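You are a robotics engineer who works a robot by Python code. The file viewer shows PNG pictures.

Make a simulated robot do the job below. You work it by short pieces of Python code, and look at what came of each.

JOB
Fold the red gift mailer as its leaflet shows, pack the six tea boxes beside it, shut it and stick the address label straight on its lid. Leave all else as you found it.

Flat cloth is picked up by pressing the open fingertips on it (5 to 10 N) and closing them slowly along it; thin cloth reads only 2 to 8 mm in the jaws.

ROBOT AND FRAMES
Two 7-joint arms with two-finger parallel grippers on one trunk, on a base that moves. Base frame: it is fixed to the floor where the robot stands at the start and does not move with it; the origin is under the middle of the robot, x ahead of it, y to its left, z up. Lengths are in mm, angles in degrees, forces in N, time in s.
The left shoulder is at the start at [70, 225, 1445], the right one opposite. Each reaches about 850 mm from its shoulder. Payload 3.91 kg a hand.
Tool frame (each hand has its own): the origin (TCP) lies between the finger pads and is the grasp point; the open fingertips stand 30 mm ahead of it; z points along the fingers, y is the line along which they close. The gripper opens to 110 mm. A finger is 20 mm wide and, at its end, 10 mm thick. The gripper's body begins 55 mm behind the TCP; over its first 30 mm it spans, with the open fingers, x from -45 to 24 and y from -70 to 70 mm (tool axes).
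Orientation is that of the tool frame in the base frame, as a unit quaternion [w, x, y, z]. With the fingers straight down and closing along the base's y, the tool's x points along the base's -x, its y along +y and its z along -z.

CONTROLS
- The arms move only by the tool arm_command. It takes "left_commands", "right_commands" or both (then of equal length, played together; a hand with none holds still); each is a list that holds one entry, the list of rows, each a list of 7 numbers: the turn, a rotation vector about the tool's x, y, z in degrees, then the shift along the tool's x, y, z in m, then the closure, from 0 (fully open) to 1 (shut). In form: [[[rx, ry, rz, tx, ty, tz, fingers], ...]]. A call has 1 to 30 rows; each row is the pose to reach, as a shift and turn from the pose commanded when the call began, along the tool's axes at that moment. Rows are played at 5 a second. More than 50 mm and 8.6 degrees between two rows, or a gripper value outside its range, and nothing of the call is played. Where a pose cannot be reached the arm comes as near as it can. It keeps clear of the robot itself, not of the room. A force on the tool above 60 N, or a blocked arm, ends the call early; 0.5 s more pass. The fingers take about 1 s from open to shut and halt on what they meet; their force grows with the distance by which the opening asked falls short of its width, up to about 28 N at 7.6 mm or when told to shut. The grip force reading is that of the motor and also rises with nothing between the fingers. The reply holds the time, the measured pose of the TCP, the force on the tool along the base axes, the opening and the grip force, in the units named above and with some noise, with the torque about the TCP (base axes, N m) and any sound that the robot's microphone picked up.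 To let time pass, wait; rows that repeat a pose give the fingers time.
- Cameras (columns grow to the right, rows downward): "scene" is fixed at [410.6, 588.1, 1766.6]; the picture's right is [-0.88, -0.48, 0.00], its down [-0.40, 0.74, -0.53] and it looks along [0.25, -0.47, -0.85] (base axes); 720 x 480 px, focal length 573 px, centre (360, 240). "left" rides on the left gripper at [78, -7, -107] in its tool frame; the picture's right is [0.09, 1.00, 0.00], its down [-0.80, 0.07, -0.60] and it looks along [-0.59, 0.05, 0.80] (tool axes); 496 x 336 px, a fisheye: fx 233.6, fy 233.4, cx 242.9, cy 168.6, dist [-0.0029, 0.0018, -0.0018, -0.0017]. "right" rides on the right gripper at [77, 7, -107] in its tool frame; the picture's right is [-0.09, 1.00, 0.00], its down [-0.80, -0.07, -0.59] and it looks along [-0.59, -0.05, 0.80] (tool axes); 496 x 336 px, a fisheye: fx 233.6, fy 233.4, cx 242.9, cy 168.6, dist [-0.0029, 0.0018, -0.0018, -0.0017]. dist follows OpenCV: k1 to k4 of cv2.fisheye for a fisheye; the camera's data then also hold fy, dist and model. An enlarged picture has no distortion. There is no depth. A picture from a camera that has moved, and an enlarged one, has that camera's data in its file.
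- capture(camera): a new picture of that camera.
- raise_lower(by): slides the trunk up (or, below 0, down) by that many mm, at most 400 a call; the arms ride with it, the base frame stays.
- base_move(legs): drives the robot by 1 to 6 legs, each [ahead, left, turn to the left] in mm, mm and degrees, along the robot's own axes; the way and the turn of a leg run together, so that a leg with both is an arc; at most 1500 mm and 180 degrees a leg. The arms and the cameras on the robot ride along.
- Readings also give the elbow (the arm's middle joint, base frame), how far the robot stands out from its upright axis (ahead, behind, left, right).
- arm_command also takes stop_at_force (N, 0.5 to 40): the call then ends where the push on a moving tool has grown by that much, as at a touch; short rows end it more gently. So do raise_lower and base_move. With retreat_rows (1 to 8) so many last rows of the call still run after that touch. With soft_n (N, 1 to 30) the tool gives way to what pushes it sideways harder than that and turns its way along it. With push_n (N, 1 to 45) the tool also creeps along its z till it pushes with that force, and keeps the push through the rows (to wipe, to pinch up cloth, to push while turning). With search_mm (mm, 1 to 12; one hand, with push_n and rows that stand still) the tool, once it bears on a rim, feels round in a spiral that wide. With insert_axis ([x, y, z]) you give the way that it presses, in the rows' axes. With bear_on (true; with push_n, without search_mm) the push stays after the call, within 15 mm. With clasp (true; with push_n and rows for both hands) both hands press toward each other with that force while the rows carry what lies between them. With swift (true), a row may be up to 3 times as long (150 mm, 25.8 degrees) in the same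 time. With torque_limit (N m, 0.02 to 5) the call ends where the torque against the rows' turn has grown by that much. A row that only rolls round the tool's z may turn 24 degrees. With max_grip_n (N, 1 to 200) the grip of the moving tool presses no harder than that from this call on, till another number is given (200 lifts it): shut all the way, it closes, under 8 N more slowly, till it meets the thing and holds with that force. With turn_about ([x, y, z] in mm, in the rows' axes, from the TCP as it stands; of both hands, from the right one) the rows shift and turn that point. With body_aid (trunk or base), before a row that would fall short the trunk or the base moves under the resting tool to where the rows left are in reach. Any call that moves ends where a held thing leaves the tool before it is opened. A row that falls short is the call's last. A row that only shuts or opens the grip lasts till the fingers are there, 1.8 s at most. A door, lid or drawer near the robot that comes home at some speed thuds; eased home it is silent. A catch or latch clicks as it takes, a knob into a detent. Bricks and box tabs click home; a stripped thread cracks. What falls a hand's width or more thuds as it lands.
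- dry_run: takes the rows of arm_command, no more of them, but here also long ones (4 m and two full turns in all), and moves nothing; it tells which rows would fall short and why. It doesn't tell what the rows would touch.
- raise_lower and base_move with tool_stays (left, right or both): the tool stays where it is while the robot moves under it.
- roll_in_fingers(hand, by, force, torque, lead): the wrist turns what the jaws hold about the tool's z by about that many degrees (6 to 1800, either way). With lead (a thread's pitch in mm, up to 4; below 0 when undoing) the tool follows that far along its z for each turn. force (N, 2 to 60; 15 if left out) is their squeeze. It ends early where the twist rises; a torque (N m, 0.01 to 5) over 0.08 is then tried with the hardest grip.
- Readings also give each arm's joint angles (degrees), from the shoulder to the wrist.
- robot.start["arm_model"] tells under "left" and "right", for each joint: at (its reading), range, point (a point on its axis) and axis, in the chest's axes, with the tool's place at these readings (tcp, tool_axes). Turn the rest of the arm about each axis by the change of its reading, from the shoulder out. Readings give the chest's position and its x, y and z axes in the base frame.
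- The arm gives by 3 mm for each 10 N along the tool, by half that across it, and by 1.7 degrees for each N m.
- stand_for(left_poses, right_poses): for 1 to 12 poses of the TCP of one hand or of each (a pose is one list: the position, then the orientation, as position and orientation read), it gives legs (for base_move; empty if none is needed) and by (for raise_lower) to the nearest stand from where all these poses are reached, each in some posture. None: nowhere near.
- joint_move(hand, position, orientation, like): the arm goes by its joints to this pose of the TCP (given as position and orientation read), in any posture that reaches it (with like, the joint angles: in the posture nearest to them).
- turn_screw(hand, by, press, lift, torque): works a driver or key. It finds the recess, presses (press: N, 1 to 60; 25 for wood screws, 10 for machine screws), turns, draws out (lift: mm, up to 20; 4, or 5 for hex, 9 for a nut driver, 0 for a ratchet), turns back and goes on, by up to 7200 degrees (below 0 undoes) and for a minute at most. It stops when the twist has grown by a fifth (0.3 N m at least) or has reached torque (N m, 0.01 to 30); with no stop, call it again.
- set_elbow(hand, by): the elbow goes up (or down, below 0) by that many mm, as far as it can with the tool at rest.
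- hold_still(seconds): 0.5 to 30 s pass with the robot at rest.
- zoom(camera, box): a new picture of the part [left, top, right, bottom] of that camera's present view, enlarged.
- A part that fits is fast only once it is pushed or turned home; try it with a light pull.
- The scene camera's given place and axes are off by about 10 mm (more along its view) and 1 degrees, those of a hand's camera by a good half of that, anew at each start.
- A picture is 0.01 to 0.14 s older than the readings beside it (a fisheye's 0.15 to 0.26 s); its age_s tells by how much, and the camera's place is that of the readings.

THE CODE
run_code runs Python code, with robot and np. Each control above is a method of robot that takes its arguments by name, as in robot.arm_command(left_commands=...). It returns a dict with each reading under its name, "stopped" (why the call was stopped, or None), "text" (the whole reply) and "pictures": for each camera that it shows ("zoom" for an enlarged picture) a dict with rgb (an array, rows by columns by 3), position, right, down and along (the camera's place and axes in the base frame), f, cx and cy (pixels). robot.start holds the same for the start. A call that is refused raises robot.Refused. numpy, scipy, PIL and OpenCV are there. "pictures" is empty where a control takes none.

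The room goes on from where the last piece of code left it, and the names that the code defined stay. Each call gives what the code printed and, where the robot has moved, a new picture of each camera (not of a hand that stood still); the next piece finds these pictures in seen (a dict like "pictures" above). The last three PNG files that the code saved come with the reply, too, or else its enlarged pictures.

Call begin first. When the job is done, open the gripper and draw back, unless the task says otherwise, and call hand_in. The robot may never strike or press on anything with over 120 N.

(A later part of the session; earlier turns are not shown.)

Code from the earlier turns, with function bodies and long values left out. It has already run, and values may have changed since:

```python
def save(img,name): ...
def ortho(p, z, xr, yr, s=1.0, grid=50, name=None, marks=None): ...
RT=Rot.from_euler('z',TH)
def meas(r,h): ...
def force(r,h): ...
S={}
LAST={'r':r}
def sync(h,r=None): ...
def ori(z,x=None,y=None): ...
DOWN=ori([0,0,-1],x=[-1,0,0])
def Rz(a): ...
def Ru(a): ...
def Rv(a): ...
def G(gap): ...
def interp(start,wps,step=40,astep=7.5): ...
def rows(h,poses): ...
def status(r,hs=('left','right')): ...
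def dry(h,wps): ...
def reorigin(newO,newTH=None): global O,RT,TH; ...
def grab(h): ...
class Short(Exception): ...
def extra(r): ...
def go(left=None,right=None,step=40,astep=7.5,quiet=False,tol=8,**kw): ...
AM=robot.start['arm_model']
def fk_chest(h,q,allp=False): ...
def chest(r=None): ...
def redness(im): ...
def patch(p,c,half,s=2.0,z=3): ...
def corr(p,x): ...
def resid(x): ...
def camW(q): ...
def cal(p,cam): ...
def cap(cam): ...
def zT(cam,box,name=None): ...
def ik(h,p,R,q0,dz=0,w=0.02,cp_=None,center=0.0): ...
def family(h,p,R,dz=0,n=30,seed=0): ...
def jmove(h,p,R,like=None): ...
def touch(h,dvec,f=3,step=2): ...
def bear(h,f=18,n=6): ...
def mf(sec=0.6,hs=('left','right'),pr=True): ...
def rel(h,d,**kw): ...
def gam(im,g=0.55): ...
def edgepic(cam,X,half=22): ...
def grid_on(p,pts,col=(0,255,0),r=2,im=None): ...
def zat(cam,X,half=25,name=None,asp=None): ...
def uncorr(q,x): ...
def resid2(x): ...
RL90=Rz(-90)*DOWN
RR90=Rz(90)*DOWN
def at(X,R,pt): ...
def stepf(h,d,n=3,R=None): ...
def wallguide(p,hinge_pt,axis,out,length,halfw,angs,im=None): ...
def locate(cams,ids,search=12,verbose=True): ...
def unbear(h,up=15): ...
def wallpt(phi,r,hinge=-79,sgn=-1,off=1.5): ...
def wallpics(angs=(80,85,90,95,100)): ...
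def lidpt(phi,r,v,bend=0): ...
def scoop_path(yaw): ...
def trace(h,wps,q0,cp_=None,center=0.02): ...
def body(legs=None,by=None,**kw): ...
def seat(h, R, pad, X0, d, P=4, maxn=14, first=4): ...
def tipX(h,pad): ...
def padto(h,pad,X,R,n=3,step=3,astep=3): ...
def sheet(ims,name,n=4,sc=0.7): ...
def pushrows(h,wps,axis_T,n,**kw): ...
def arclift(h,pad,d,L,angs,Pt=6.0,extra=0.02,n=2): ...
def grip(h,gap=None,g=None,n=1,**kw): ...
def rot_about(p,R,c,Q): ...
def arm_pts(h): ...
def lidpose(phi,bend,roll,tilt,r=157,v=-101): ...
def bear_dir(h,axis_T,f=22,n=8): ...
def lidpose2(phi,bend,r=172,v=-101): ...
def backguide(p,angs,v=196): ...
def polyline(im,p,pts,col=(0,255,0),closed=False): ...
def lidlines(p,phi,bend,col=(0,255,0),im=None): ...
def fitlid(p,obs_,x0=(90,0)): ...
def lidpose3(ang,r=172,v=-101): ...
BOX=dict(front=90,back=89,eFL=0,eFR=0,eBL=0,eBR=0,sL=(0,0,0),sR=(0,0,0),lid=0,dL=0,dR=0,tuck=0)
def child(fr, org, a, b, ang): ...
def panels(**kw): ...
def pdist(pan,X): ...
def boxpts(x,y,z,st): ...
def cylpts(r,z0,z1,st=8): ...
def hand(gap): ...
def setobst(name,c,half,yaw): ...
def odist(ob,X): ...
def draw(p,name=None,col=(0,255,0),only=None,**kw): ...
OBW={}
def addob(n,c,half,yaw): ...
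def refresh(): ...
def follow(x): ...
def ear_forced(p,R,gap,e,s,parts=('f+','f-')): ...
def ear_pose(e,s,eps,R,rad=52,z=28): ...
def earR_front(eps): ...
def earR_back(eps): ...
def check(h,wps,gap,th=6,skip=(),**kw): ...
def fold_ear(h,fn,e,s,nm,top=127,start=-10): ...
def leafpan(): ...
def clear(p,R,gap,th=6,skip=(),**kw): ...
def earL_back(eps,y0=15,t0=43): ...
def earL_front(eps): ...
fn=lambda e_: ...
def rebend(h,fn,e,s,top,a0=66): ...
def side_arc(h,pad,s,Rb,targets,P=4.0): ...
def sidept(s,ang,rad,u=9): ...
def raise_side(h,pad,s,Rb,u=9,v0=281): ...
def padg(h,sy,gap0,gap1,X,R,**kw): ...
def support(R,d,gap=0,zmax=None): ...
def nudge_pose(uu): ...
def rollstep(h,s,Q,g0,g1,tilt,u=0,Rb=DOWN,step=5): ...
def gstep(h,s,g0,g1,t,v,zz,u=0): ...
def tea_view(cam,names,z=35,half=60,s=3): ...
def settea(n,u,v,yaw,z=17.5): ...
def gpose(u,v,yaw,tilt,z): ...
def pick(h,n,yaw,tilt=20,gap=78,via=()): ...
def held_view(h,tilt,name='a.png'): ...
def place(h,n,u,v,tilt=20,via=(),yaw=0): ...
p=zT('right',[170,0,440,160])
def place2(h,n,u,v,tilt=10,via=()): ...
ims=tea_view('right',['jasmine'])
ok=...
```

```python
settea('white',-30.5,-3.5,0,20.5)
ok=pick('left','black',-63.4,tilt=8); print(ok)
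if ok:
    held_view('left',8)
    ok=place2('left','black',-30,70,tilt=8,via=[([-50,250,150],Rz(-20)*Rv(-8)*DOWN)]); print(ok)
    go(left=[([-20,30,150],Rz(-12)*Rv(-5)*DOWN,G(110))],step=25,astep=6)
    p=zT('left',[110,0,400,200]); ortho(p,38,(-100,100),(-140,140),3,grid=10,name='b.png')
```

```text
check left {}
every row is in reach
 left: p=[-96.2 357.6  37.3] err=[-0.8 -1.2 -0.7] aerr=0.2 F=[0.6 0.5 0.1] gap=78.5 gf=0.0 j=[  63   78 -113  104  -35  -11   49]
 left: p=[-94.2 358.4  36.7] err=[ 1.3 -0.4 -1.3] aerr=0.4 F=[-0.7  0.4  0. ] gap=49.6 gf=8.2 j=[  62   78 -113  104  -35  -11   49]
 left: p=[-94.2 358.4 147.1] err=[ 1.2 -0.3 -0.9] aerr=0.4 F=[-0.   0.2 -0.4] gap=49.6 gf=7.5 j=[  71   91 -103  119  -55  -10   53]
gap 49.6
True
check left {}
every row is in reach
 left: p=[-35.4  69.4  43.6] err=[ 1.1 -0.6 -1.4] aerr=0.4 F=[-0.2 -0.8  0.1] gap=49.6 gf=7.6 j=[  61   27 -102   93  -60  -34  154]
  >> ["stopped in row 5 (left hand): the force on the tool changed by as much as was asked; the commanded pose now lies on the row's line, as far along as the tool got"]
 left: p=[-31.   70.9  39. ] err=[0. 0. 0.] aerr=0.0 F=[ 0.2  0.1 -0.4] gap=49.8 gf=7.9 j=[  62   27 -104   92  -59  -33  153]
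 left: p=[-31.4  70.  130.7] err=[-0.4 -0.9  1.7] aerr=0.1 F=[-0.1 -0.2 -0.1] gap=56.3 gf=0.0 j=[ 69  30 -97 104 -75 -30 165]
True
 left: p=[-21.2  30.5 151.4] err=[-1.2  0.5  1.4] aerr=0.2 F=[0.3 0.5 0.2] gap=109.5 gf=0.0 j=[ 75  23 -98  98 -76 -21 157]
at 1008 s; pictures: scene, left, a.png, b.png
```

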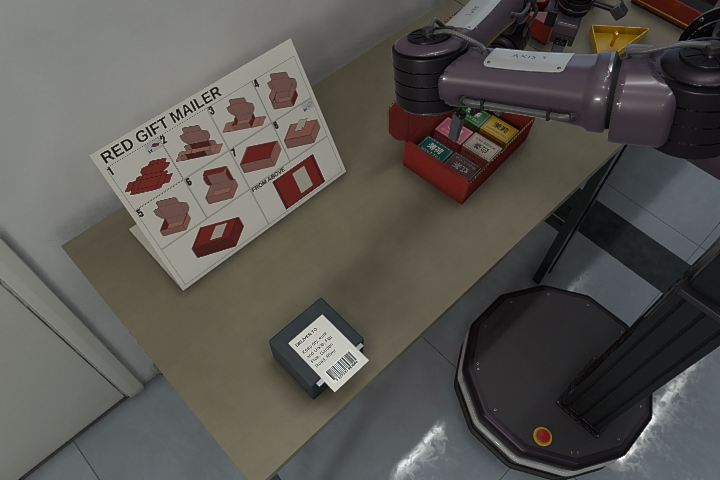

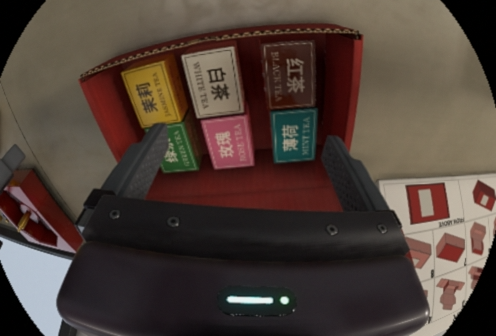

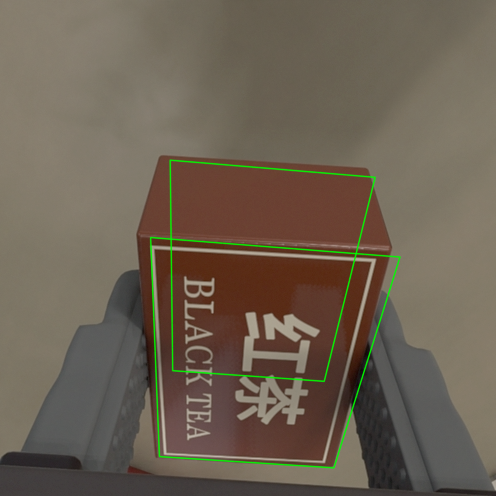

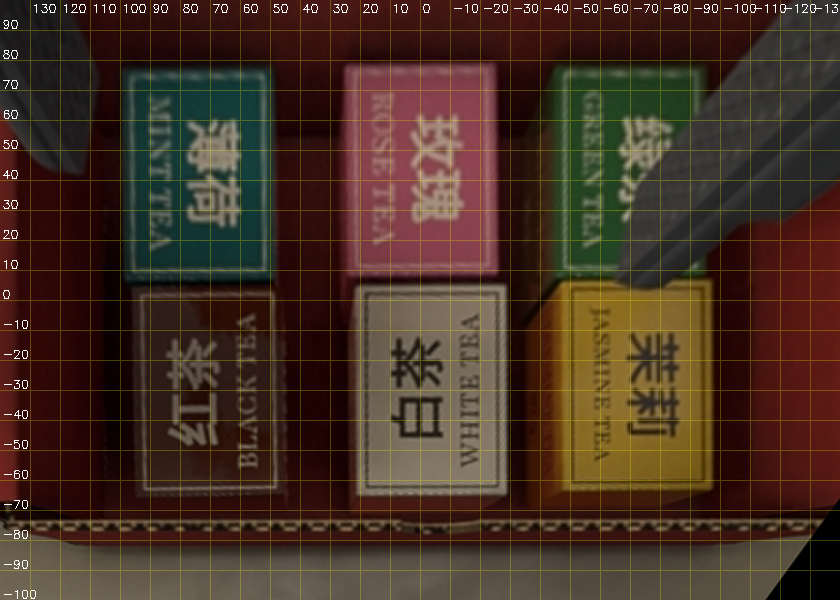

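```python
settea('black',-30,70,0,20.5)
def dust_pose(sn,d,t=48,**kw):
    (o,ea,eb,n),_=panels(**{**kw,'d'+sn:d})['d'+sn]; tt=np.radians(t)
    R=ori(-(ea*np.cos(tt)+eb*np.sin(tt)),x=-ea*np.sin(tt)+eb*np.cos(tt)); return at(o+95*ea+31*eb,R,[0,0,30]),R
go(left=[([-60,260,160],Rz(-20)*DOWN,G(40))],step=25,astep=6)
for sn,h in (('R','right'),('L','left')):
    wps=[dust_pose(sn,d) for d in (0,30,60,90,110,128)]
    for d,(p,R) in zip((0,30,60,90,110,128),wps): print(d,[x for x in clear(p,R,3,th=10,**{'d'+sn:d}) if x[1]!='d'+sn])
    trace(h,wps,[65,55,-105,95,-40,10,40])
z=zT('scene',[370,0,580,215]); save(draw(z,only=['B','lid','tuck','dL','dR','F','oL','oR']),'a.png')
```

```text
left: p=[-59.8 261.2 160.3] err=[0.2 1.2 0.3] aerr=0.5 F=[ 0.3 -0.   0.5] gap=40.3 gf=0.1 j=[  78   67 -103  118  -71  -15  124]
0 []
30 []
60 []
90 []
110 []
128 [('body', 'tuck', 5.9)]
   [  88.8 -166.3  189.3] [ 75  43 -97  71 -49  40  31] err 0.0 marg 35 elb [-175.3 -419.2  487.4] wr [  74.1 -323.1  386.5]
   [  62.2 -159.2  190.7] [ 58  60 -82  99 -34   7  59] err 0.0 marg 45 elb [-258.9 -472.2  463.7] wr [ -32.  -322.1  376.6]
   [  42.8 -139.6  191.7] [ 48  61 -79 116 -22 -29  79] err 0.0 marg 28 elb [-279.9 -474.4  444.6] wr [ -99.5 -267.5  365.4]
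   [  35.6 -113.   192.1] [ 41  47 -76 118 -18 -67  95] err 0.0 marg 26 elb [-252.8 -429.5  389.2] wr [-115.5 -181.8  351.1]
   [ 38.8 -94.8 191.9] [ 38  33 -73 111 -15 -89 101] err 0.0 marg 26 elb [-231.5 -373.9  348.7] wr [-103.9 -118.4  338.6]
   [ 46.9 -80.2 191.5] [  37   21  -70  100  -15 -103  110] err 0.0 marg 12 elb [-213.2 -316.3  327.4] wr [-76.5 -65.4 332.3]
0 []
30 []
60 []
90 []
110 []
128 [('body', 'tuck', 5.9)]
   [ 88.8 166.3 189.3] [ 71  55 -94  82 -45  35  37] err 0.0 marg 39 elb [-160.3  456.4  489.7] wr [ 73.4 330.6 384.2]
   [ 62.2 159.2 190.7] [ 55  69 -83 107 -27   4  63] err 0.0 marg 37 elb [-229.6  499.6  482.2] wr [-29.8 326.  374.8]
   [ 42.8 139.6 191.7] [ 47  68 -82 121 -15 -33  82] err 0.0 marg 23 elb [-237.1  497.3  463.1] wr [-94.1 270.8 363.8]
   [ 35.6 113.  192.1] [ 39  51 -76 121 -15 -72  98] err 0.0 marg 23 elb [-207.6  447.2  397.2] wr [-108.   183.7  349.9]
   [ 38.8  94.8 191.9] [ 35  37 -71 114 -13 -93 104] err 0.0 marg 22 elb [-193.7  388.5  349.2] wr [-97. 120. 337.]
   [ 46.9  80.2 191.5] [  34   24  -66  103  -14 -107  113] err 0.0 marg 8 elb [-183.   329.3  323.3] wr [-70.3  67.  330.5]
at 1010 s; pictures: scene, left, a.png
```

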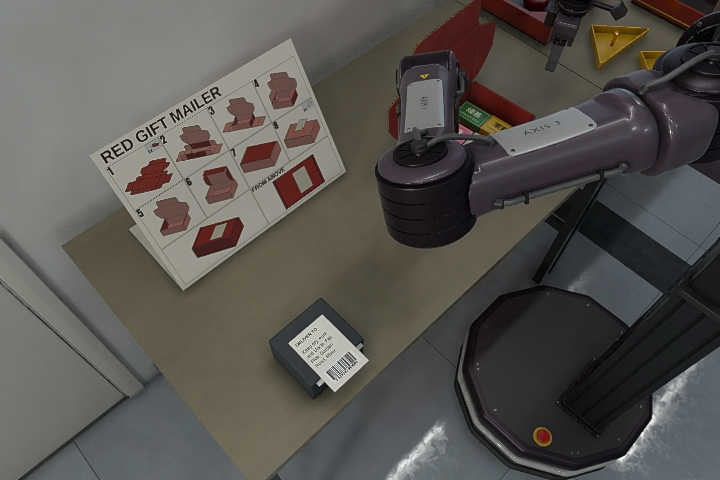

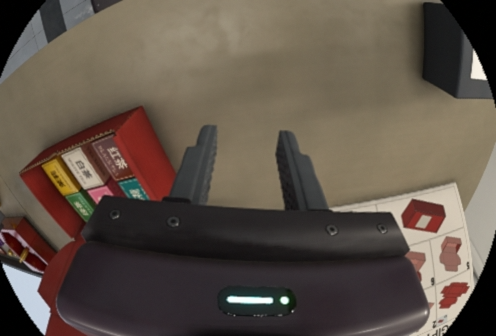

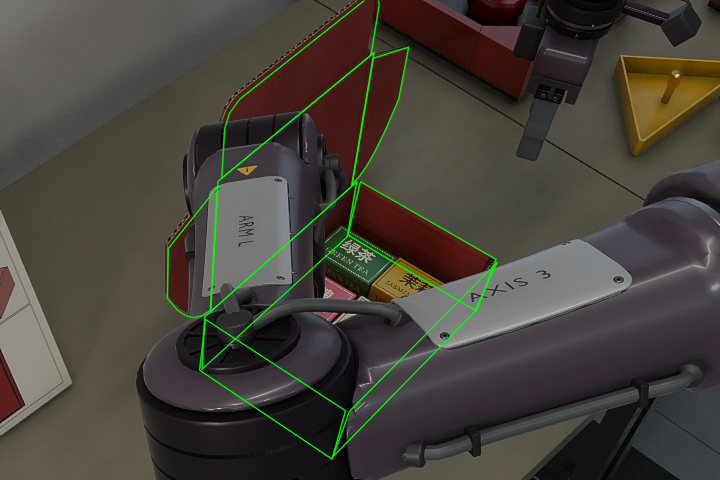

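```python
def hold_wall(h,s,u=-32,f=15):
    R=Ru(-s*35)*(RL90 if s>0 else RR90); p=at([u,s*121.3,76.5],R,[10,0,30])
    wps=[(p+[0,0,60],R,G(50)),(p+[0,0,12],R)]
    bad=check(h,wps,50,th=4); go(**{h:wps},step=20,astep=6,quiet=True)
    touch(h,[0,0,-20],f=2.5); print('wall top at',tipX(h,[10,0,30])); bear_dir(h,[0,0,-1],f,6)
hold_wall('left',1)
p,R=dust_pose('R',0)
wps=[(p-R.apply([0,0,75]),R,G(36)),(p,R)]
bad=check('right',wps,36,th=5); print(dry('right',wps+[dust_pose('R',d) for d in range(20,129,18)]))
go(right=wps[:1],step=20,astep=6); 
z=zT('right',[130,20,350,200]); a=draw(z,only=['lid','tuck','dR'])
go(right=wps[1:],step=10)
z=zT('right',[130,20,350,200]); save(np.hstack([a,draw(z,only=['lid','tuck','dR'])]),'a.png')
```

```text
check left {}
  >> ["stopped in row 8 (left hand): the force on the tool changed by as much as was asked; the commanded pose now lies on the row's line, as far along as the tool got"]
 left: p=[-32.4 130.3 108.8] err=[0. 0. 0.] aerr=0.0 F=[-0.3 -0.2  0.3] gap=50.6 gf=0.0 j=[  69   60 -107  106  -33    6   44]
wall top at [-32.5 121.3  78.5]
  >> []
 left: p=[-32.6 129.3 107.2] err=[0. 0. 0.] aerr=0.0 F=[-2.9  3.3 16.5] gap=49.8 gf=0.1 j=[  68   60 -107  106  -32    6   43]
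check right {}
every row is in reach
 right: p=[  90.6 -221.2  236.8] err=[-0.8  0.8 -2.6] aerr=0.7 F=[-0.3 -0.2 -0.1] gap=36.4 gf=0.1 j=[ 81  50 -97  72 -58  44  27]
 right: p=[  87.8 -167.5  188.3] err=[-1.  -1.2 -1. ] aerr=0.9 F=[-0.4  0.4 -0.1] gap=36.4 gf=0.1 j=[ 74  45 -94  73 -51  38  31]
at 1024 s; pictures: scene, right, left, a.png
```

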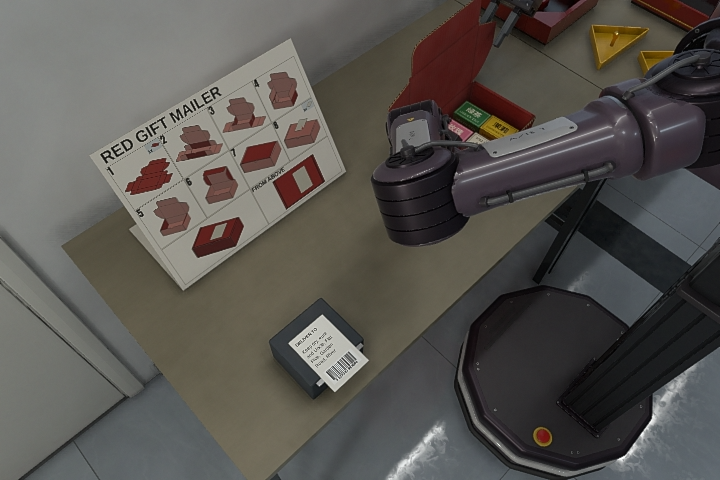

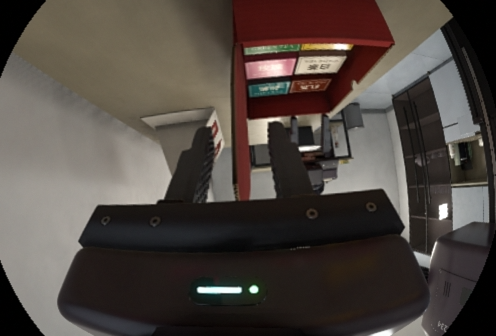

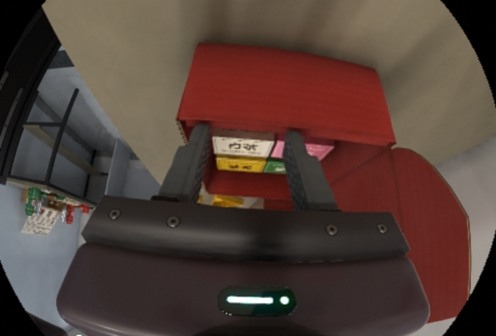

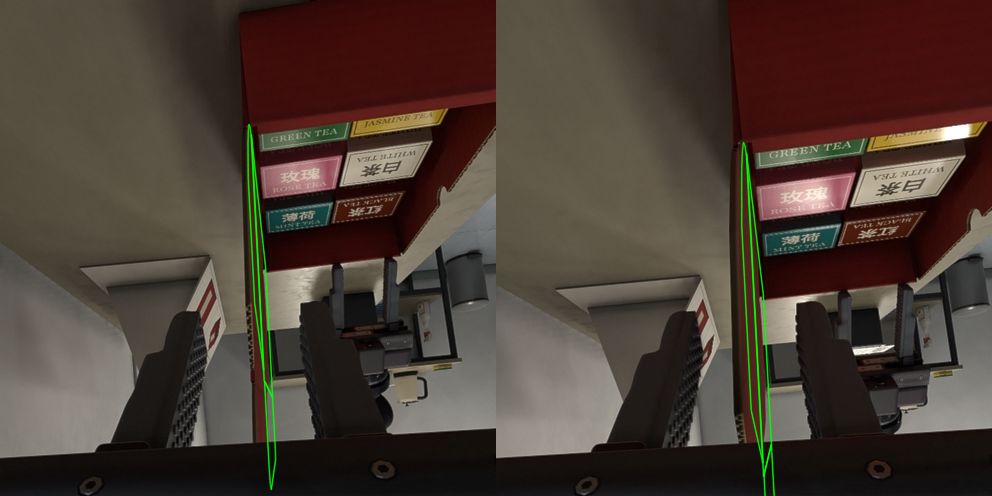

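```python
def fold_dust(h,sn,top=127):
    go(**{h:[(None,None,1.0)]*4},max_grip_n=14); prev=0
    for d in (20,45,70,90,105,117,top):
        r=go(**{h:[dust_pose(sn,x) for x in np.linspace(prev,d,int(abs(d-prev)/4)+2)[1:]]+[dust_pose(sn,d)]*3},step=10,quiet=True); prev=d
        f=RT.inv().apply(r[h+'_mean force']); print(d,f,'tq',RT.inv().apply(r[h+'_wrist_torque']).round(2).tolist(),r[h+'_finger_gap'],np.round(r[h+'_joint angles']),meas(r,h)[0]-S[h][0])
        if np.linalg.norm(f)>12: return False
    for d in (112,98):
        r=go(**{h:[dust_pose(sn,x) for x in np.linspace(prev,d,5)[1:]]+[dust_pose(sn,d)]*2},step=10,quiet=True); prev=d
    go(**{h:[(None,None,G(34))]*4},max_grip_n=200,quiet=True)
    return True
ok=fold_dust('right','R'); print(ok)
z=zT('right',[130,0,350,200]); save(np.hstack([gam(z['rgb'],0.7),draw(z,only=['lid','dR','iR'],dR=92)]),'a.png')
```

```text
right: p=[  87.  -165.3  187.8] err=[-1.8  0.9 -1.5] aerr=0.7 F=[-0.1 -0.6  0.7] gap=2.4 gf=14.5 j=[ 74  44 -94  72 -51  38  31]
20 [0.5 0.7 1.6] tq [-0.04, -0.06, 0.08] 2.4 [ 63.  57. -84.  93. -39.  18.  51.] [-1.3 -0.1 -0.9]
45 [-0.1 -0.4  0.9] tq [-0.04, -0.03, 0.09] 2.4 [ 55.  63. -82. 110. -25. -10.  70.] [-0.5  0.8 -1.5]
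70 [-0.6  0.2 -0.7] tq [-0.05, 0.06, 0.06] 2.4 [ 49.  59. -82. 119. -19. -41.  86.] [-0.5 -0.4 -2.2]
90 [ 0.3 -1.2  0.5] tq [-0.08, -0.04, -0.06] 2.4 [ 45.  48. -78. 118. -22. -67. 100.] [-2.3 -0.6 -2. ]
105 [-1.2 -2.2  3. ] tq [-0.03, 0.03, -0.01] 2.4 [ 38.  37. -72. 114. -22. -84. 104.] [-2.1  0.5 -1.2]
117 [-0.1 -1.7  1.2] tq [-0.0, -0.04, -0.01] 2.4 [ 37.  28. -71. 108. -18. -96. 107.] [-1.5  0.6 -1.6]
127 [-0.9 -1.7  1.5] tq [-0.06, 0.06, -0.01] 2.4 [  37.   22.  -70.  102.  -14. -103.  108.] [-1.   0.6 -0.7]
True
at 1044 s; pictures: scene, right, a.png
```

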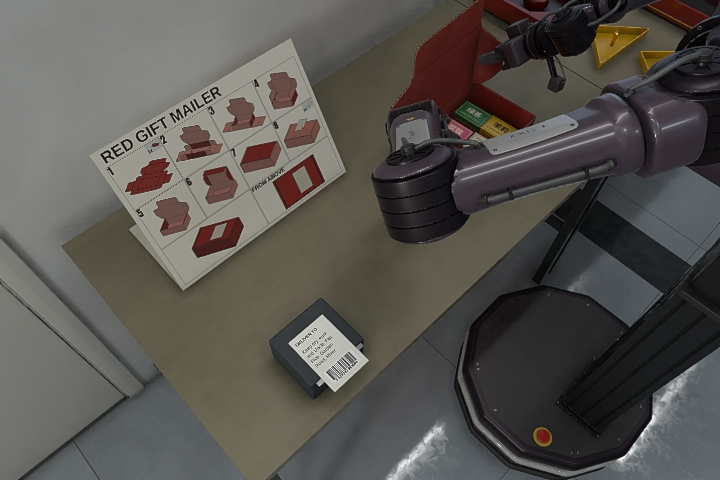

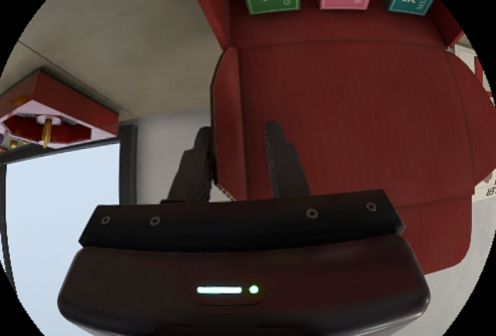

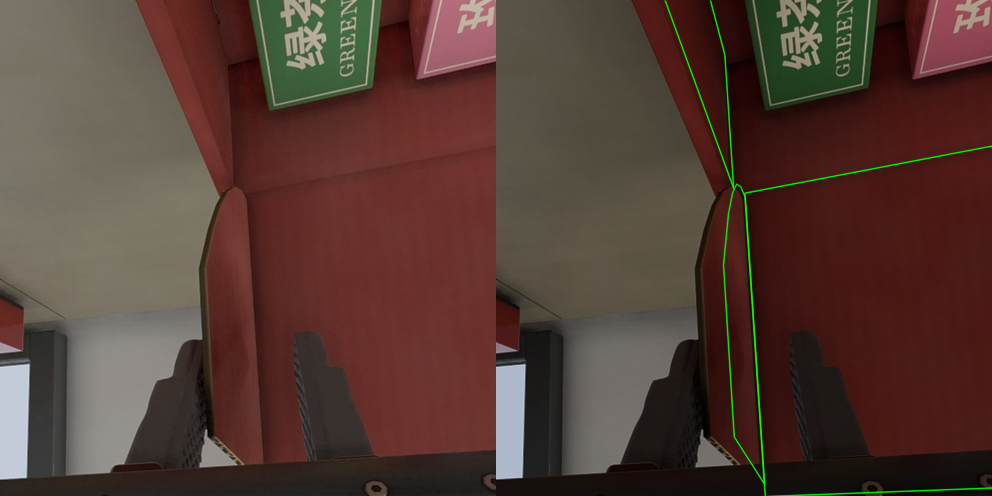

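```python
def dustguide(h,sn,angs=(70,80,90,100)):
    z=zT(h,[150,0,350,200]); im=np.ascontiguousarray(gam(z['rgb'],0.7))
    for d in angs:
        (o,ea,eb,n),_=panels(**{'d'+sn:d})['d'+sn]; polyline(im,z,[o+ea*a+eb*b for a,b in ((24,37),(40,49),(67,64),(125,64))],(255,255,0) if d==90 else (0,255,0))
    return im
go(right=[dust_pose('R',x) for x in (92,86,80)],step=8); save(dustguide('right','R'),'a.png')
```

```text
right: p=[  35.  -121.9  189.1] err=[-1.5  0.4 -3. ] aerr=0.5 F=[ 0.3 -0.  -0.2] gap=33.6 gf=0.1 j=[ 51  54 -85 120 -19 -54  95]
at 1045 s; pictures: scene, right, a.png
```

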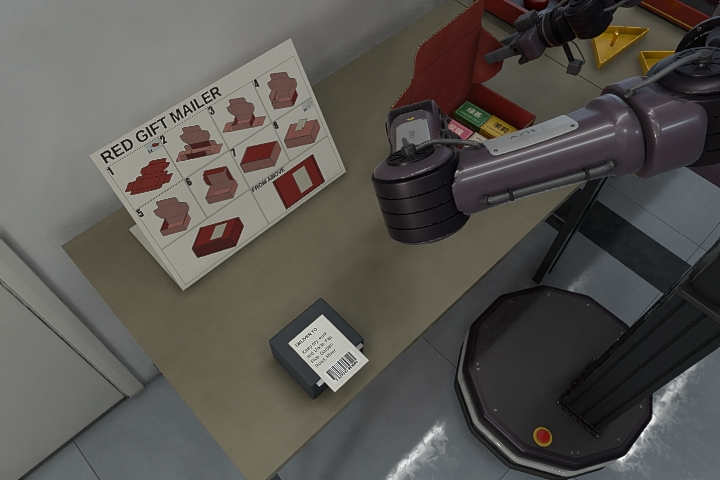

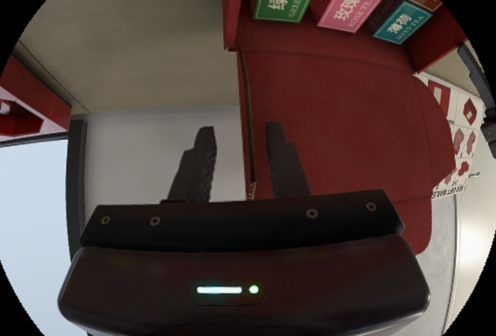

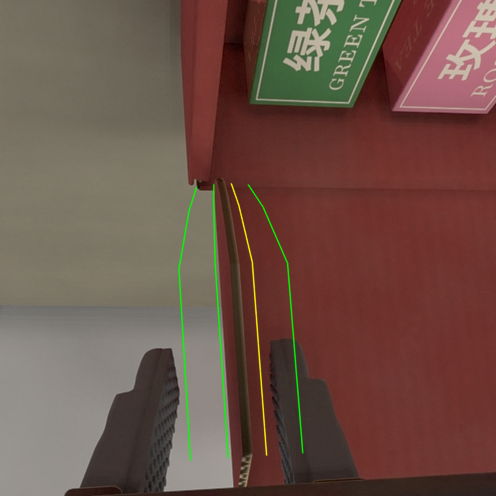

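```python
def refold(h,sn,d0,top,rel_=95):
    go(**{h:[dust_pose(sn,d0)]},step=8,quiet=True)
    go(**{h:[(None,None,1.0)]*4},max_grip_n=14,quiet=True)
    r=go(**{h:[dust_pose(sn,x) for x in np.linspace(d0,top,14)[1:]]+[dust_pose(sn,top)]*3},step=10,quiet=True)
    print(RT.inv().apply(r[h+'_mean force']),r[h+'_finger_gap'],np.round(r[h+'_joint angles']),meas(r,h)[0]-S[h][0])
    go(**{h:[dust_pose(sn,x) for x in np.linspace(top,rel_,11)[1:]]+[dust_pose(sn,rel_)]*2},step=10,quiet=True)
    go(**{h:[(None,None,G(34))]*4},max_grip_n=200,quiet=True)
refold('right','R',85,135,96); save(dustguide('right','R',(80,90,100)),'a.png')
```

```text
[-0.4 -1.5  1.2] 2.2 [  37.   16.  -67.   96.  -18. -108.  115.] [-0.9  0.5 -3.7]
at 1056 s; pictures: scene, right, a.png
```

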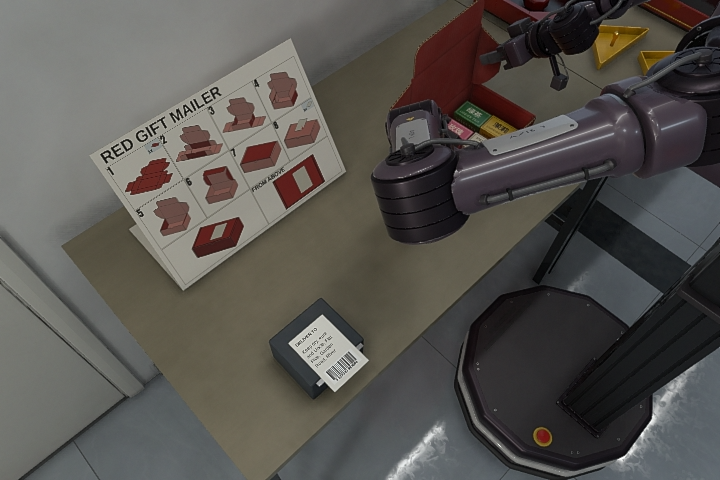

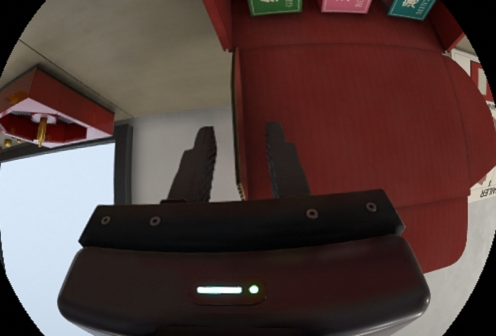

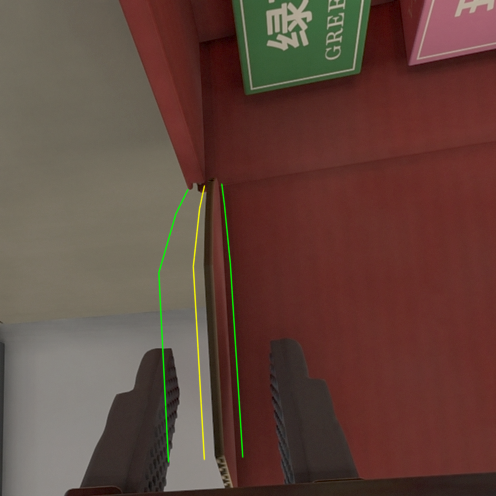

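```python
BOX['dR']=94
p,R=S['right'][:2]
go(right=[(p-R.apply([0,0,65]),R),([-40,-200,220],Rz(-40)*Ru(35)*RR90,G(50))],step=15,astep=6)
hold_wall('right',-1,u=-38)
unbear('left')
p,R=dust_pose('L',0)
wps=[(S['left'][0]+[0,40,60],None,G(36)),(p-R.apply([0,0,75]),R,G(36)),(p,R)]
bad=check('left',wps,36,th=5); print(dry('left',wps+[dust_pose('L',d) for d in range(9,136,18)]))
go(left=wps[:2],step=20,astep=6); 
z=zT('left',[130,20,350,200]); a=draw(z,only=['lid','tuck','dL']); save(a,'a.png')
```

```text
right: p=[ -41.3 -197.9  217. ] err=[-1.3  2.1 -3. ] aerr=0.3 F=[-0.4  0.4 -0.2] gap=50.6 gf=0.1 j=[ 26  75 -45 126 -47 -12  69]
check right {}
  >> ["stopped in row 6 (right hand): the force on the tool changed by as much as was asked; the commanded pose now lies on the row's line, as far along as the tool got"]
 right: p=[ -39.3 -127.   106.9] err=[0. 0. 0.] aerr=0.0 F=[-0.6 -0.   2.2] gap=50.5 gf=0.6 j=[ 36  50 -60  97 -61  -2  25]
wall top at [ -39.1 -117.9   76.6]
  >> []
 right: p=[ -37.5 -127.6  106.4] err=[0. 0. 0.] aerr=0.0 F=[-2.8 -0.  14.8] gap=50.5 gf=0.4 j=[ 36  49 -60  96 -60  -2  24]
check left {}
every row is in reach
 left: p=[ 92.4 222.3 238.8] err=[ 0.9  0.2 -0.6] aerr=0.3 F=[ 0.6 -0.1 -0.2] gap=36.4 gf=0.0 j=[  84   62 -102   84  -49   42   36]
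at 1070 s; pictures: scene, right, left, a.png
```

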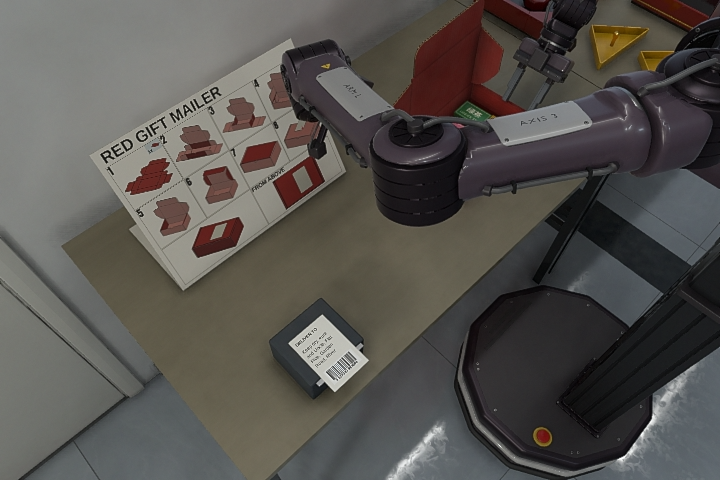

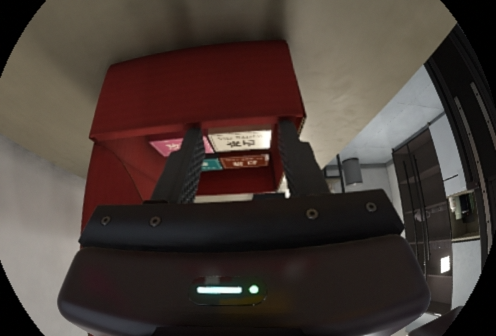

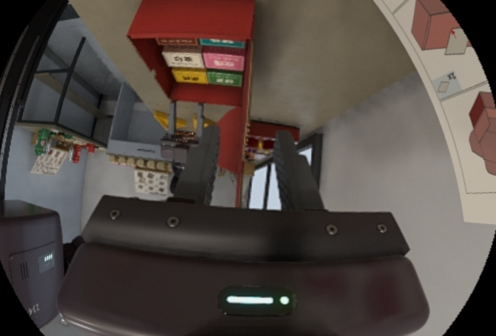

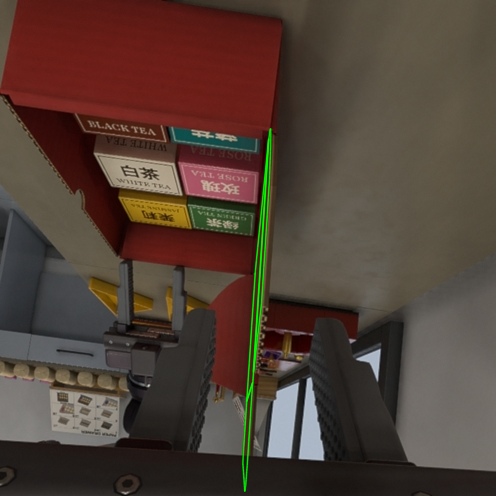

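```python
go(left=wps[2:],step=10)
h='left';sn='L'
go(left=[(None,None,1.0)]*4,max_grip_n=14); prev=0; ok=True
for d in (20,45,70,90,105,120,135):
    r=go(left=[dust_pose(sn,x) for x in np.linspace(prev,d,int(abs(d-prev)/4)+2)[1:]]+[dust_pose(sn,d)]*3,step=10,quiet=True); prev=d
    f=RT.inv().apply(r[h+'_mean force']); print(d,f,r[h+'_finger_gap'],np.round(r[h+'_joint angles']),meas(r,h)[0]-S[h][0])
    if np.linalg.norm(f)>12: ok=False;break
if ok:
    go(left=[dust_pose(sn,x) for x in np.linspace(135,96,11)[1:]]+[dust_pose(sn,96)]*2,step=10,quiet=True)
    go(left=[(None,None,G(34))]*4,max_grip_n=200,quiet=True)
save(dustguide('left','L',(80,90,100)),'a.png')
```

```text
left: p=[ 89.4 165.4 188.4] err=[ 0.5 -0.9 -0.9] aerr=0.3 F=[-0.5 -0.2 -0.1] gap=36.4 gf=0.1 j=[  76   56 -100   83  -42   36   40]
 left: p=[ 88.4 166.7 188.7] err=[-0.5  0.4 -0.6] aerr=0.3 F=[ 1.1  1.7 -0.9] gap=2.2 gf=14.5 j=[  75   56 -100   84  -41   35   40]
20 [ 1.   1.2 -0.3] 2.2 [ 67.  66. -94. 101. -29.  16.  58.] [ 0.  -0.6 -0.4]
45 [ 0.2  1.5 -1. ] 2.2 [ 60.  71. -92. 116. -18. -13.  75.] [-0.3  0.7 -2.2]
70 [-0.9  0.6 -1.6] 2.2 [ 57.  64. -93. 124. -14. -46.  93.] [0.4 1.6 0.3]
90 [-0.5  0.3  0.3] 2.2 [ 48.  51. -81. 121. -31. -71. 116.] [ 0.2  0.  -0.3]
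105 [-0.7  0.8  0. ] 2.2 [ 32.  37. -64. 115. -36. -90. 117.] [-1.3 -0.8 -1.2]
120 [-0.   0.5  0.3] 2.2 [  29.   26.  -59.  107.  -34. -103.  120.] [ 0.1 -2.1 -0.1]
135 [ 0.7 -1.4 -0.2] 2.2 [  31.   17.  -58.   98.  -28. -113.  124.] [-0.4 -1.6  0.1]
at 1093 s; pictures: scene, left, a.png
```

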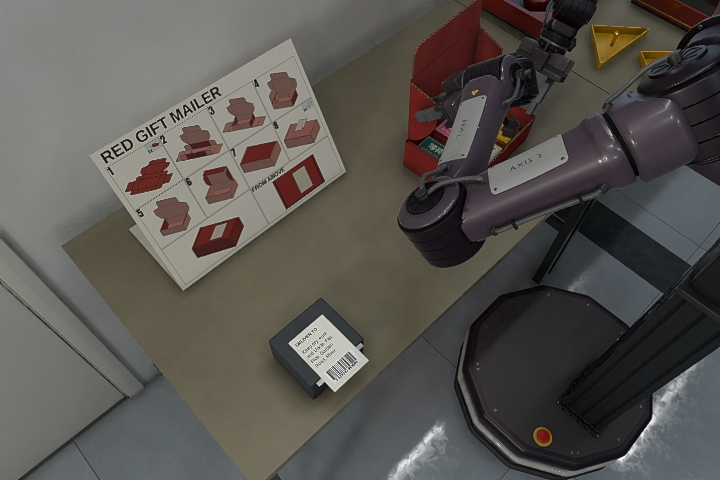

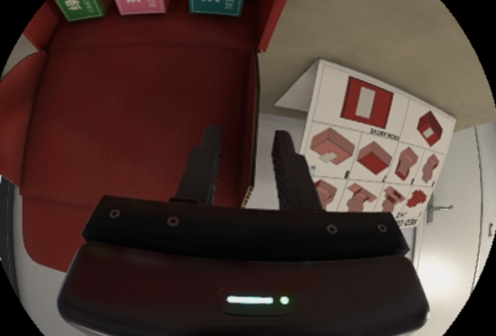

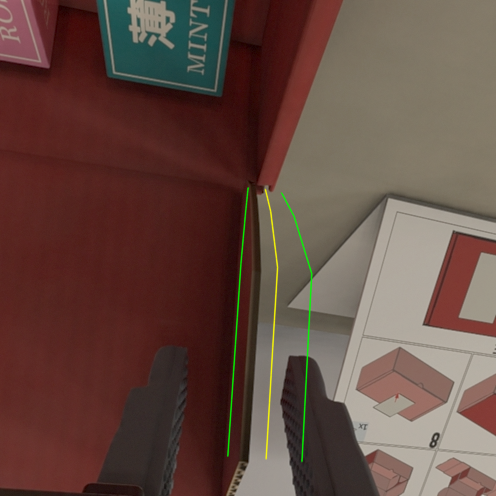

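```python
import inspect
BOX['dL']=95
print(BOX)
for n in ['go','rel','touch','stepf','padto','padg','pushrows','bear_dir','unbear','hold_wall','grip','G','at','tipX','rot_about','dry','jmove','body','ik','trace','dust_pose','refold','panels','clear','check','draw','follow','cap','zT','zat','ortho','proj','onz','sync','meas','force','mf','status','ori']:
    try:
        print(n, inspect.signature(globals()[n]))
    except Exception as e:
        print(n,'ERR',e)
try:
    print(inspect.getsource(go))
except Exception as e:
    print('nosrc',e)
print(S)
status()
```

```text
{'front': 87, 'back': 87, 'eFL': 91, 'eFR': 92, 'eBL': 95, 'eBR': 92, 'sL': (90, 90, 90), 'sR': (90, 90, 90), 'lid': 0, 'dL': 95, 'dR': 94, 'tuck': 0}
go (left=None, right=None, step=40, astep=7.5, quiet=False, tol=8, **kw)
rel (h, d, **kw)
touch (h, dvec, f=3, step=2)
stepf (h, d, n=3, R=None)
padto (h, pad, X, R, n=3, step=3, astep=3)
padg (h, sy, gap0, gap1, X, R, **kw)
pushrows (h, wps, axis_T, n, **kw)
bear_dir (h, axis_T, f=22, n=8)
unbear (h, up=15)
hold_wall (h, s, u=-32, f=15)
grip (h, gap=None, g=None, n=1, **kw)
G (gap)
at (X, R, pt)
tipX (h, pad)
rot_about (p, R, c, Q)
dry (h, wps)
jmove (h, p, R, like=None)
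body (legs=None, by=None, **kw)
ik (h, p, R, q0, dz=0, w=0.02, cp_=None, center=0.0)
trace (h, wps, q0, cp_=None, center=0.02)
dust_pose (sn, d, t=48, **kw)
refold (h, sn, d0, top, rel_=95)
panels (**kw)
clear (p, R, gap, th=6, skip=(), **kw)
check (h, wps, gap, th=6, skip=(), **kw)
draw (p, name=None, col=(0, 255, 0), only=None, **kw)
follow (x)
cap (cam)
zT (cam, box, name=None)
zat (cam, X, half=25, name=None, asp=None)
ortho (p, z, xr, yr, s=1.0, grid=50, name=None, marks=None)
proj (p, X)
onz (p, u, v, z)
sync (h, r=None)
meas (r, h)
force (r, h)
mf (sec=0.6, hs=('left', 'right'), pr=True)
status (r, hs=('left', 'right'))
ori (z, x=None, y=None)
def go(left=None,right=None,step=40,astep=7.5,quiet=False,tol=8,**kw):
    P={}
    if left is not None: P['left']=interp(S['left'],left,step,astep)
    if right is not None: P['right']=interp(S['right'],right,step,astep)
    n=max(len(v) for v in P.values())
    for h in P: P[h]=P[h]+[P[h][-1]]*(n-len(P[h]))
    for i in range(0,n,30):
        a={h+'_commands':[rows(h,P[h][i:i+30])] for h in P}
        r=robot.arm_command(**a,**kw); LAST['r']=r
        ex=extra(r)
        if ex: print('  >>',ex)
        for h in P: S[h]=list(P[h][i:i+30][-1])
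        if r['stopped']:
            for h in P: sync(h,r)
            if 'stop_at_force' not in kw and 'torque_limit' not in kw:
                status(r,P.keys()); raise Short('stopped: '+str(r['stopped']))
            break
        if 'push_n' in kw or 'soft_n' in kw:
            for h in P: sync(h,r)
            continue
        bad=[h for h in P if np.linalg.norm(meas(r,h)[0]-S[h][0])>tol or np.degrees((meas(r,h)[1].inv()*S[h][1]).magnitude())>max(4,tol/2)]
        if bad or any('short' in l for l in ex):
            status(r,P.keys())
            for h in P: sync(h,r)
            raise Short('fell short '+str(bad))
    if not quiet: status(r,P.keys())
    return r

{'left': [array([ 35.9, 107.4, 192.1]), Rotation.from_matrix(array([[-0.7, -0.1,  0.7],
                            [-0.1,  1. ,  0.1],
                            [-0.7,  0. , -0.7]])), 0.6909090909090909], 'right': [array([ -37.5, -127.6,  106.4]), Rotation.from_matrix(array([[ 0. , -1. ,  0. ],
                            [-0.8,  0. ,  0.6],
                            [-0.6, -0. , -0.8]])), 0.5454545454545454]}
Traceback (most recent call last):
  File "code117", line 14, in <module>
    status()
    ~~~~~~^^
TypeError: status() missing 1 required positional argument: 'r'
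at 1093 s; pictures: none, as the robot has not moved
```

```python
p,R,g=S['left']
p1=p-R.apply([0,0,65])
check('left',[(p1,R)],34,th=3)
go(left=[(p1,R)],step=12)
check('left',[(np.array([-40,200,240.]),R)],34)
go(left=[(np.array([-40,200,240.]),R)],step=25)
```

```text
check left {}
 left: p=[ -9.8 101.9 237.9] err=[ 0.  -0.4 -0.1] aerr=0.4 F=[ 0.3  0.1 -1.2] gap=34.6 gf=0.0 j=[ 18  39 -48 130 -46 -90 112]
check left {}
 left: p=[-40.4 201.  240.7] err=[-0.4  1.   0.7] aerr=0.3 F=[-0.5 -0.1 -0.7] gap=34.6 gf=0.1 j=[ 23  70 -54 142 -44 -74 126]
at 1096 s; pictures: scene, left
```

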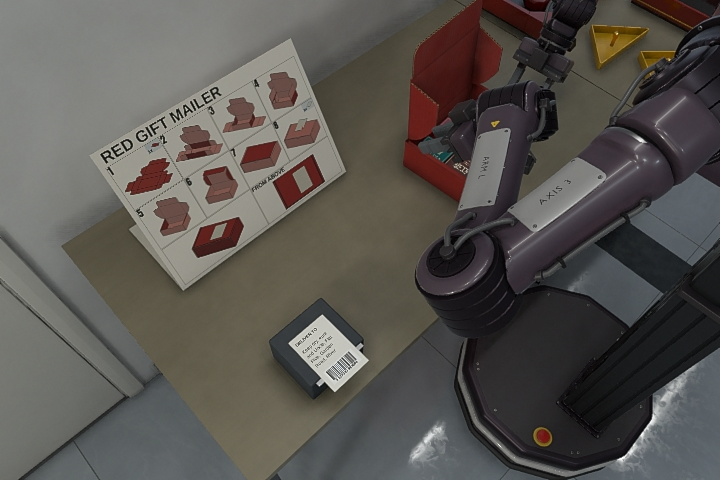

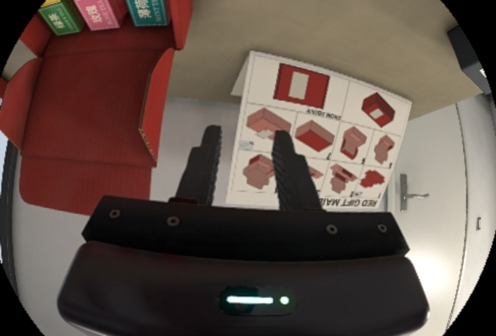

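```python
z1=zT('scene',[190,110,350,270],'leaf68.png')
z2=zT('scene',[380,0,540,200],'boxnow.png')
pl=cap('left'); 
im=draw(pl); import cv2
save(cv2.resize(im,None,fx=2,fy=2),'leftdraw.png')
```

```text
at 1096 s; pictures: leaf68.png, boxnow.png, leftdraw.png
```

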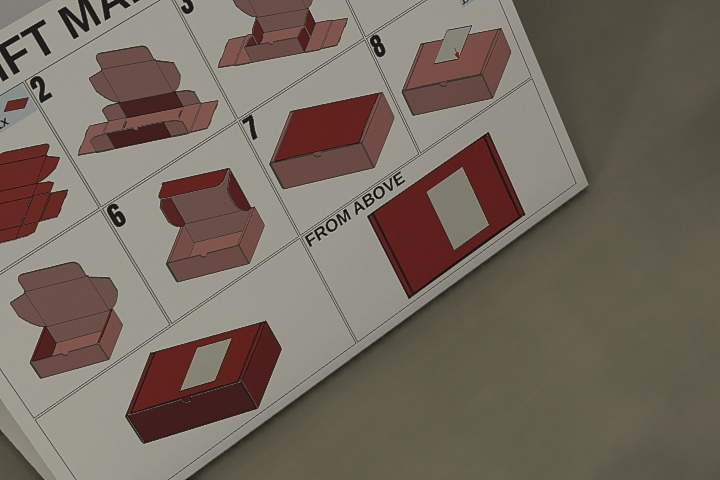

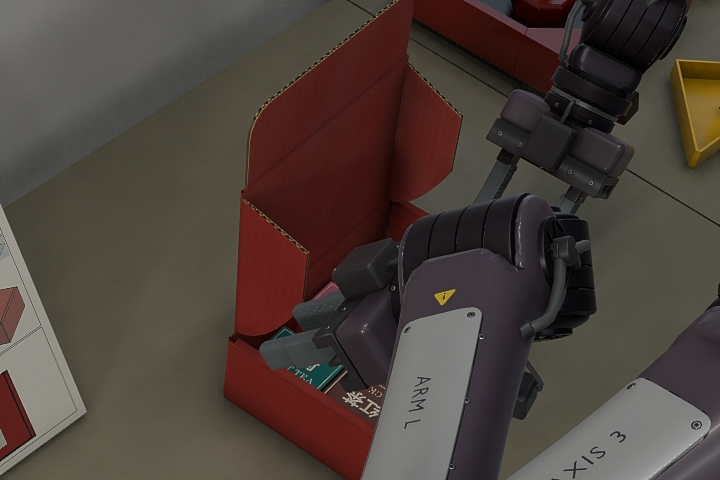

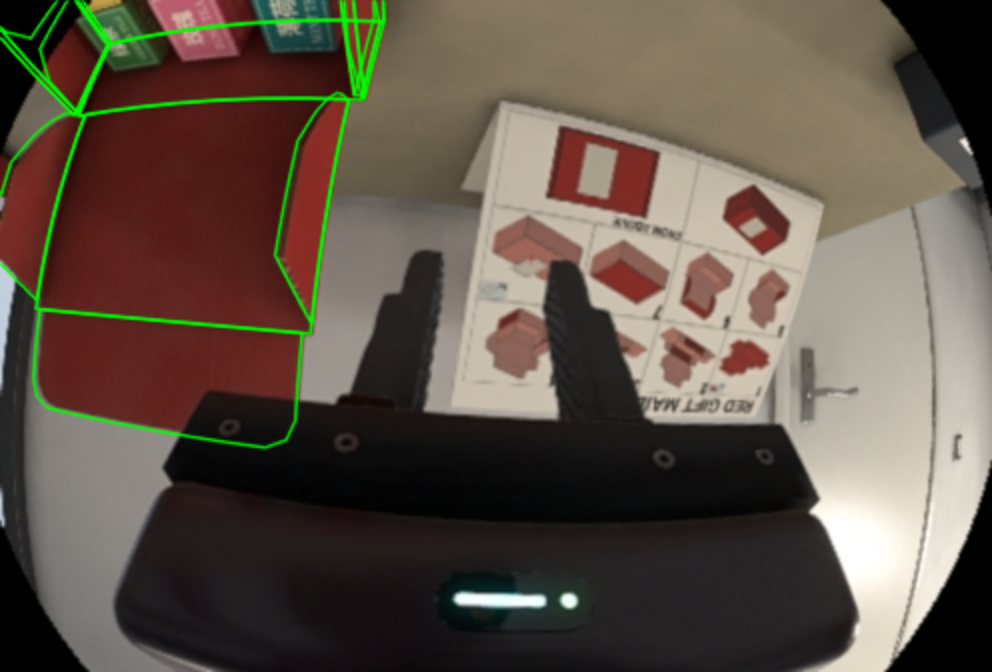

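```python
def tuck_pose(tau,t=40,sx=1,a=10,b=26,s=1,**kw):
    (o,ea,eb,n),_=panels(**{**kw,'tuck':tau})['tuck']; tt=np.radians(t)
    z=-(eb*np.cos(tt)+s*ea*np.sin(tt)); x=sx*(s*ea*np.cos(tt)-eb*np.sin(tt))
    R=ori(z,x=x); return at(o+a*ea+b*eb,R,[0,0,30]),R
q0=LAST['r']['left_joint angles']
print(np.array(AM['left']['range']))
for t in (20,40,55):
  for sx in (1,-1):
    print('t',t,'sx',sx)
    wps=[tuck_pose(x,t,sx) for x in (0,25,50,75,100)]
    # lead-in
    P=interp(S['left'],[wps[0]],step=60,astep=20); q=np.array(q0,float)
    for p,R,g in P: q,e,m,pts=ik('left',p,R,q,center=0.02)
    trace('left',wps,q)
    print([clear(*tuck_pose(x,t,sx),3,4,skip=('tuck',),tuck=x) for x in (0,50,100)])
```

```text
[[ -66.  170.]
 [ -23.  147.]
 [-147.  147.]
 [   2.  144.]
 [ -84.   84.]
 [-115.  115.]
 [-172.  172.]]
t 20 sx 1
   [ 93.7  20.3 282.3] [  94   27 -100   83  -66   17   64] err 0.0 marg 18 elb [-73.2 334.6 566.5] wr [ 87.  100.6 532.3]
   [ 70.6  20.3 278.4] [ 92  37 -99 108 -56 -16  67] err 0.0 marg 28 elb [-95.3 384.7 552.3] wr [ -3.5 117.3 511.4]
   [ 51.2  20.3 265.1] [  82   43 -105  122  -31  -51   46] err 0.0 marg 22 elb [-115.5  412.   511.8] wr [-73.3 139.2 438.6]
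   [ 39.3  20.3 244.9] [  55   39 -114  116   62  -49  -42] err 0.0 marg 22 elb [-148.7  395.9  401.3] wr [-172.9  141.3  274. ]
   [ 37.1  20.3 221.6] [ 26  32 -94  98  71 -10 -62] err 0.0 marg 13 elb [-231.2  369.6  309.9] wr [-205.8  116.2  180.6]
[[], [], []]
t 20 sx -1
   [ 93.7  20.3 282.3] [  26  -22   -1   92    3 -115  103] err 14.6 marg 0 elb [-224.7  115.6  306.9] wr [ 34.1  87.1 424.4]
   [ 70.6  20.3 278.4] [  8 -19  -8 112 -14 -97 111] err 0.0 marg 4 elb [-306.6  133.6  270.4] wr [-54.1 106.7 401.2]
   [ 51.2  20.3 265.1] [  2  17 -30 123 -10 -65 134] err 0.0 marg 21 elb [-325.8  314.1  259.6] wr [-122.4  140.5  360. ]
   [ 39.3  20.3 244.9] [  7  34 -61 118  40 -33 113] err 0.0 marg 26 elb [-303.9  384.8  292.3] wr [-193.   121.9  280.5]
   [ 37.1  20.3 221.6] [  4  28 -65 101  51   3 107] err 0.0 marg 33 elb [-321.1  360.4  276.8] wr [-210.9  109.8  195.1]
[[], [], []]
t 40 sx 1
   [ 93.4  29.3 277.1] [ 75  40 -80  87 -61  16  53] err 0.0 marg 23 elb [-108.5  395.7  490.2] wr [ 87.4 187.9 486.6]
   [ 72.5  29.3 273.6] [ 68  51 -79 109 -43  -7  43] err 0.0 marg 35 elb [-151.5  443.5  475.1] wr [  3.8 204.2 459.9]
   [ 55.1  29.3 261.6] [ 55  58 -83 120 -13 -24  13] err 0.0 marg 24 elb [-193.7  468.9  449.7] wr [-71.  218.3 388.5]
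   [ 44.3  29.3 243.3] [ 40  55 -90 117  27 -19 -28] err 0.0 marg 27 elb [-218.2  461.6  405.3] wr [-136.5  213.3  290. ]
   [ 42.3  29.3 222.2] [ 30  46 -90 102  48   4 -51] err 0.0 marg 36 elb [-231.4  428.2  353.7] wr [-161.6  197.2  200.9]
[[], [], []]
t 40 sx -1
   [ 93.4  29.3 277.1] [  25  -23    5   92   37 -115   68] err 25.5 marg 0 elb [-228.   111.5  307.2] wr [ 37.4 111.  412.5]
   [ 72.5  29.3 273.6] [  15  -23   -6  105   70 -106   27] err 0.7 marg 0 elb [-274.8  111.4  287.6] wr [-22.5  89.6 419.7]
   [ 55.1  29.3 261.6] [  10  -23   -5  113   84 -100   -7] err 81.3 marg 0 elb [-298.9  113.2  280.3] wr [-50.4 109.8 421.3]
   [ 44.3  29.3 243.3] [  11  -23   11  113   84 -113  -47] err 198.0 marg 0 elb [-294.2  118.3  279.1] wr [-41.2 186.7 392.6]
   [ 42.3  29.3 222.2] [  19  -23   35  109   84 -115  -84] err 354.8 marg 0 elb [-258.1  122.7  288.2] wr [-35.  283.2 366. ]
[[], [], [('body', 'dL', -0.5)]]
t 55 sx 1
   [ 93.1  34.6 271.3] [ 66  45 -76  88 -49  25  49] err 0.0 marg 35 elb [-136.2  421.3  461.6] wr [ 77.9 233.8 437.6]
   [ 74.7  34.6 268.3] [ 58  55 -75 104 -32   9  33] err 0.0 marg 40 elb [-177.7  458.   452.5] wr [  9.  245.3 413.8]
   [ 59.3  34.6 257.7] [ 48  60 -77 112 -10  -1   7] err 0.0 marg 32 elb [-211.8  475.6  438. ] wr [-51.6 252.  361.1]
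   [ 49.8  34.6 241.5] [ 37  58 -80 111  13   3 -23] err 0.0 marg 33 elb [-230.8  471.9  410.3] wr [-97.2 249.5 290.9]
   [ 48.   34.6 222.9] [ 30  51 -82 100  30  18 -46] err 0.0 marg 44 elb [-236.4  448.5  372.6] wr [-115.9  239.5  219.6]
[[], [], [('body', 'dL', -0.6)]]
t 55 sx -1
   [ 93.1  34.6 271.3] [  28  -23   13   88   53 -115   47] err 81.4 marg 0 elb [-219.   113.5  311.1] wr [ 52.7 144.1 393.9]
   [ 74.7  34.6 268.3] [  19  -23    6   98   78 -115   10] err 46.0 marg 0 elb [-254.5  113.6  293.8] wr [ 11.4 128.9 397.1]
   [ 59.3  34.6 257.7] [  15  -23    9  104   84 -115  -22] err 100.1 marg 0 elb [-274.   116.   285.6] wr [-10.4 158.  387.3]
   [ 49.8  34.6 241.5] [  15  -23   19  106   84 -115  -53] err 204.3 marg 0 elb [-273.9  119.2  284.2] wr [-16.1 207.6 369.6]
   [ 48.   34.6 222.9] [  23  -23   40  100   84 -115  -89] err 328.4 marg 0 elb [-241.3  122.7  295.2] wr [-10.8 285.9 337.9]
[[], [], [('body', 'dL', -1.3)]]
at 1096 s; pictures: none, as the robot has not moved
```

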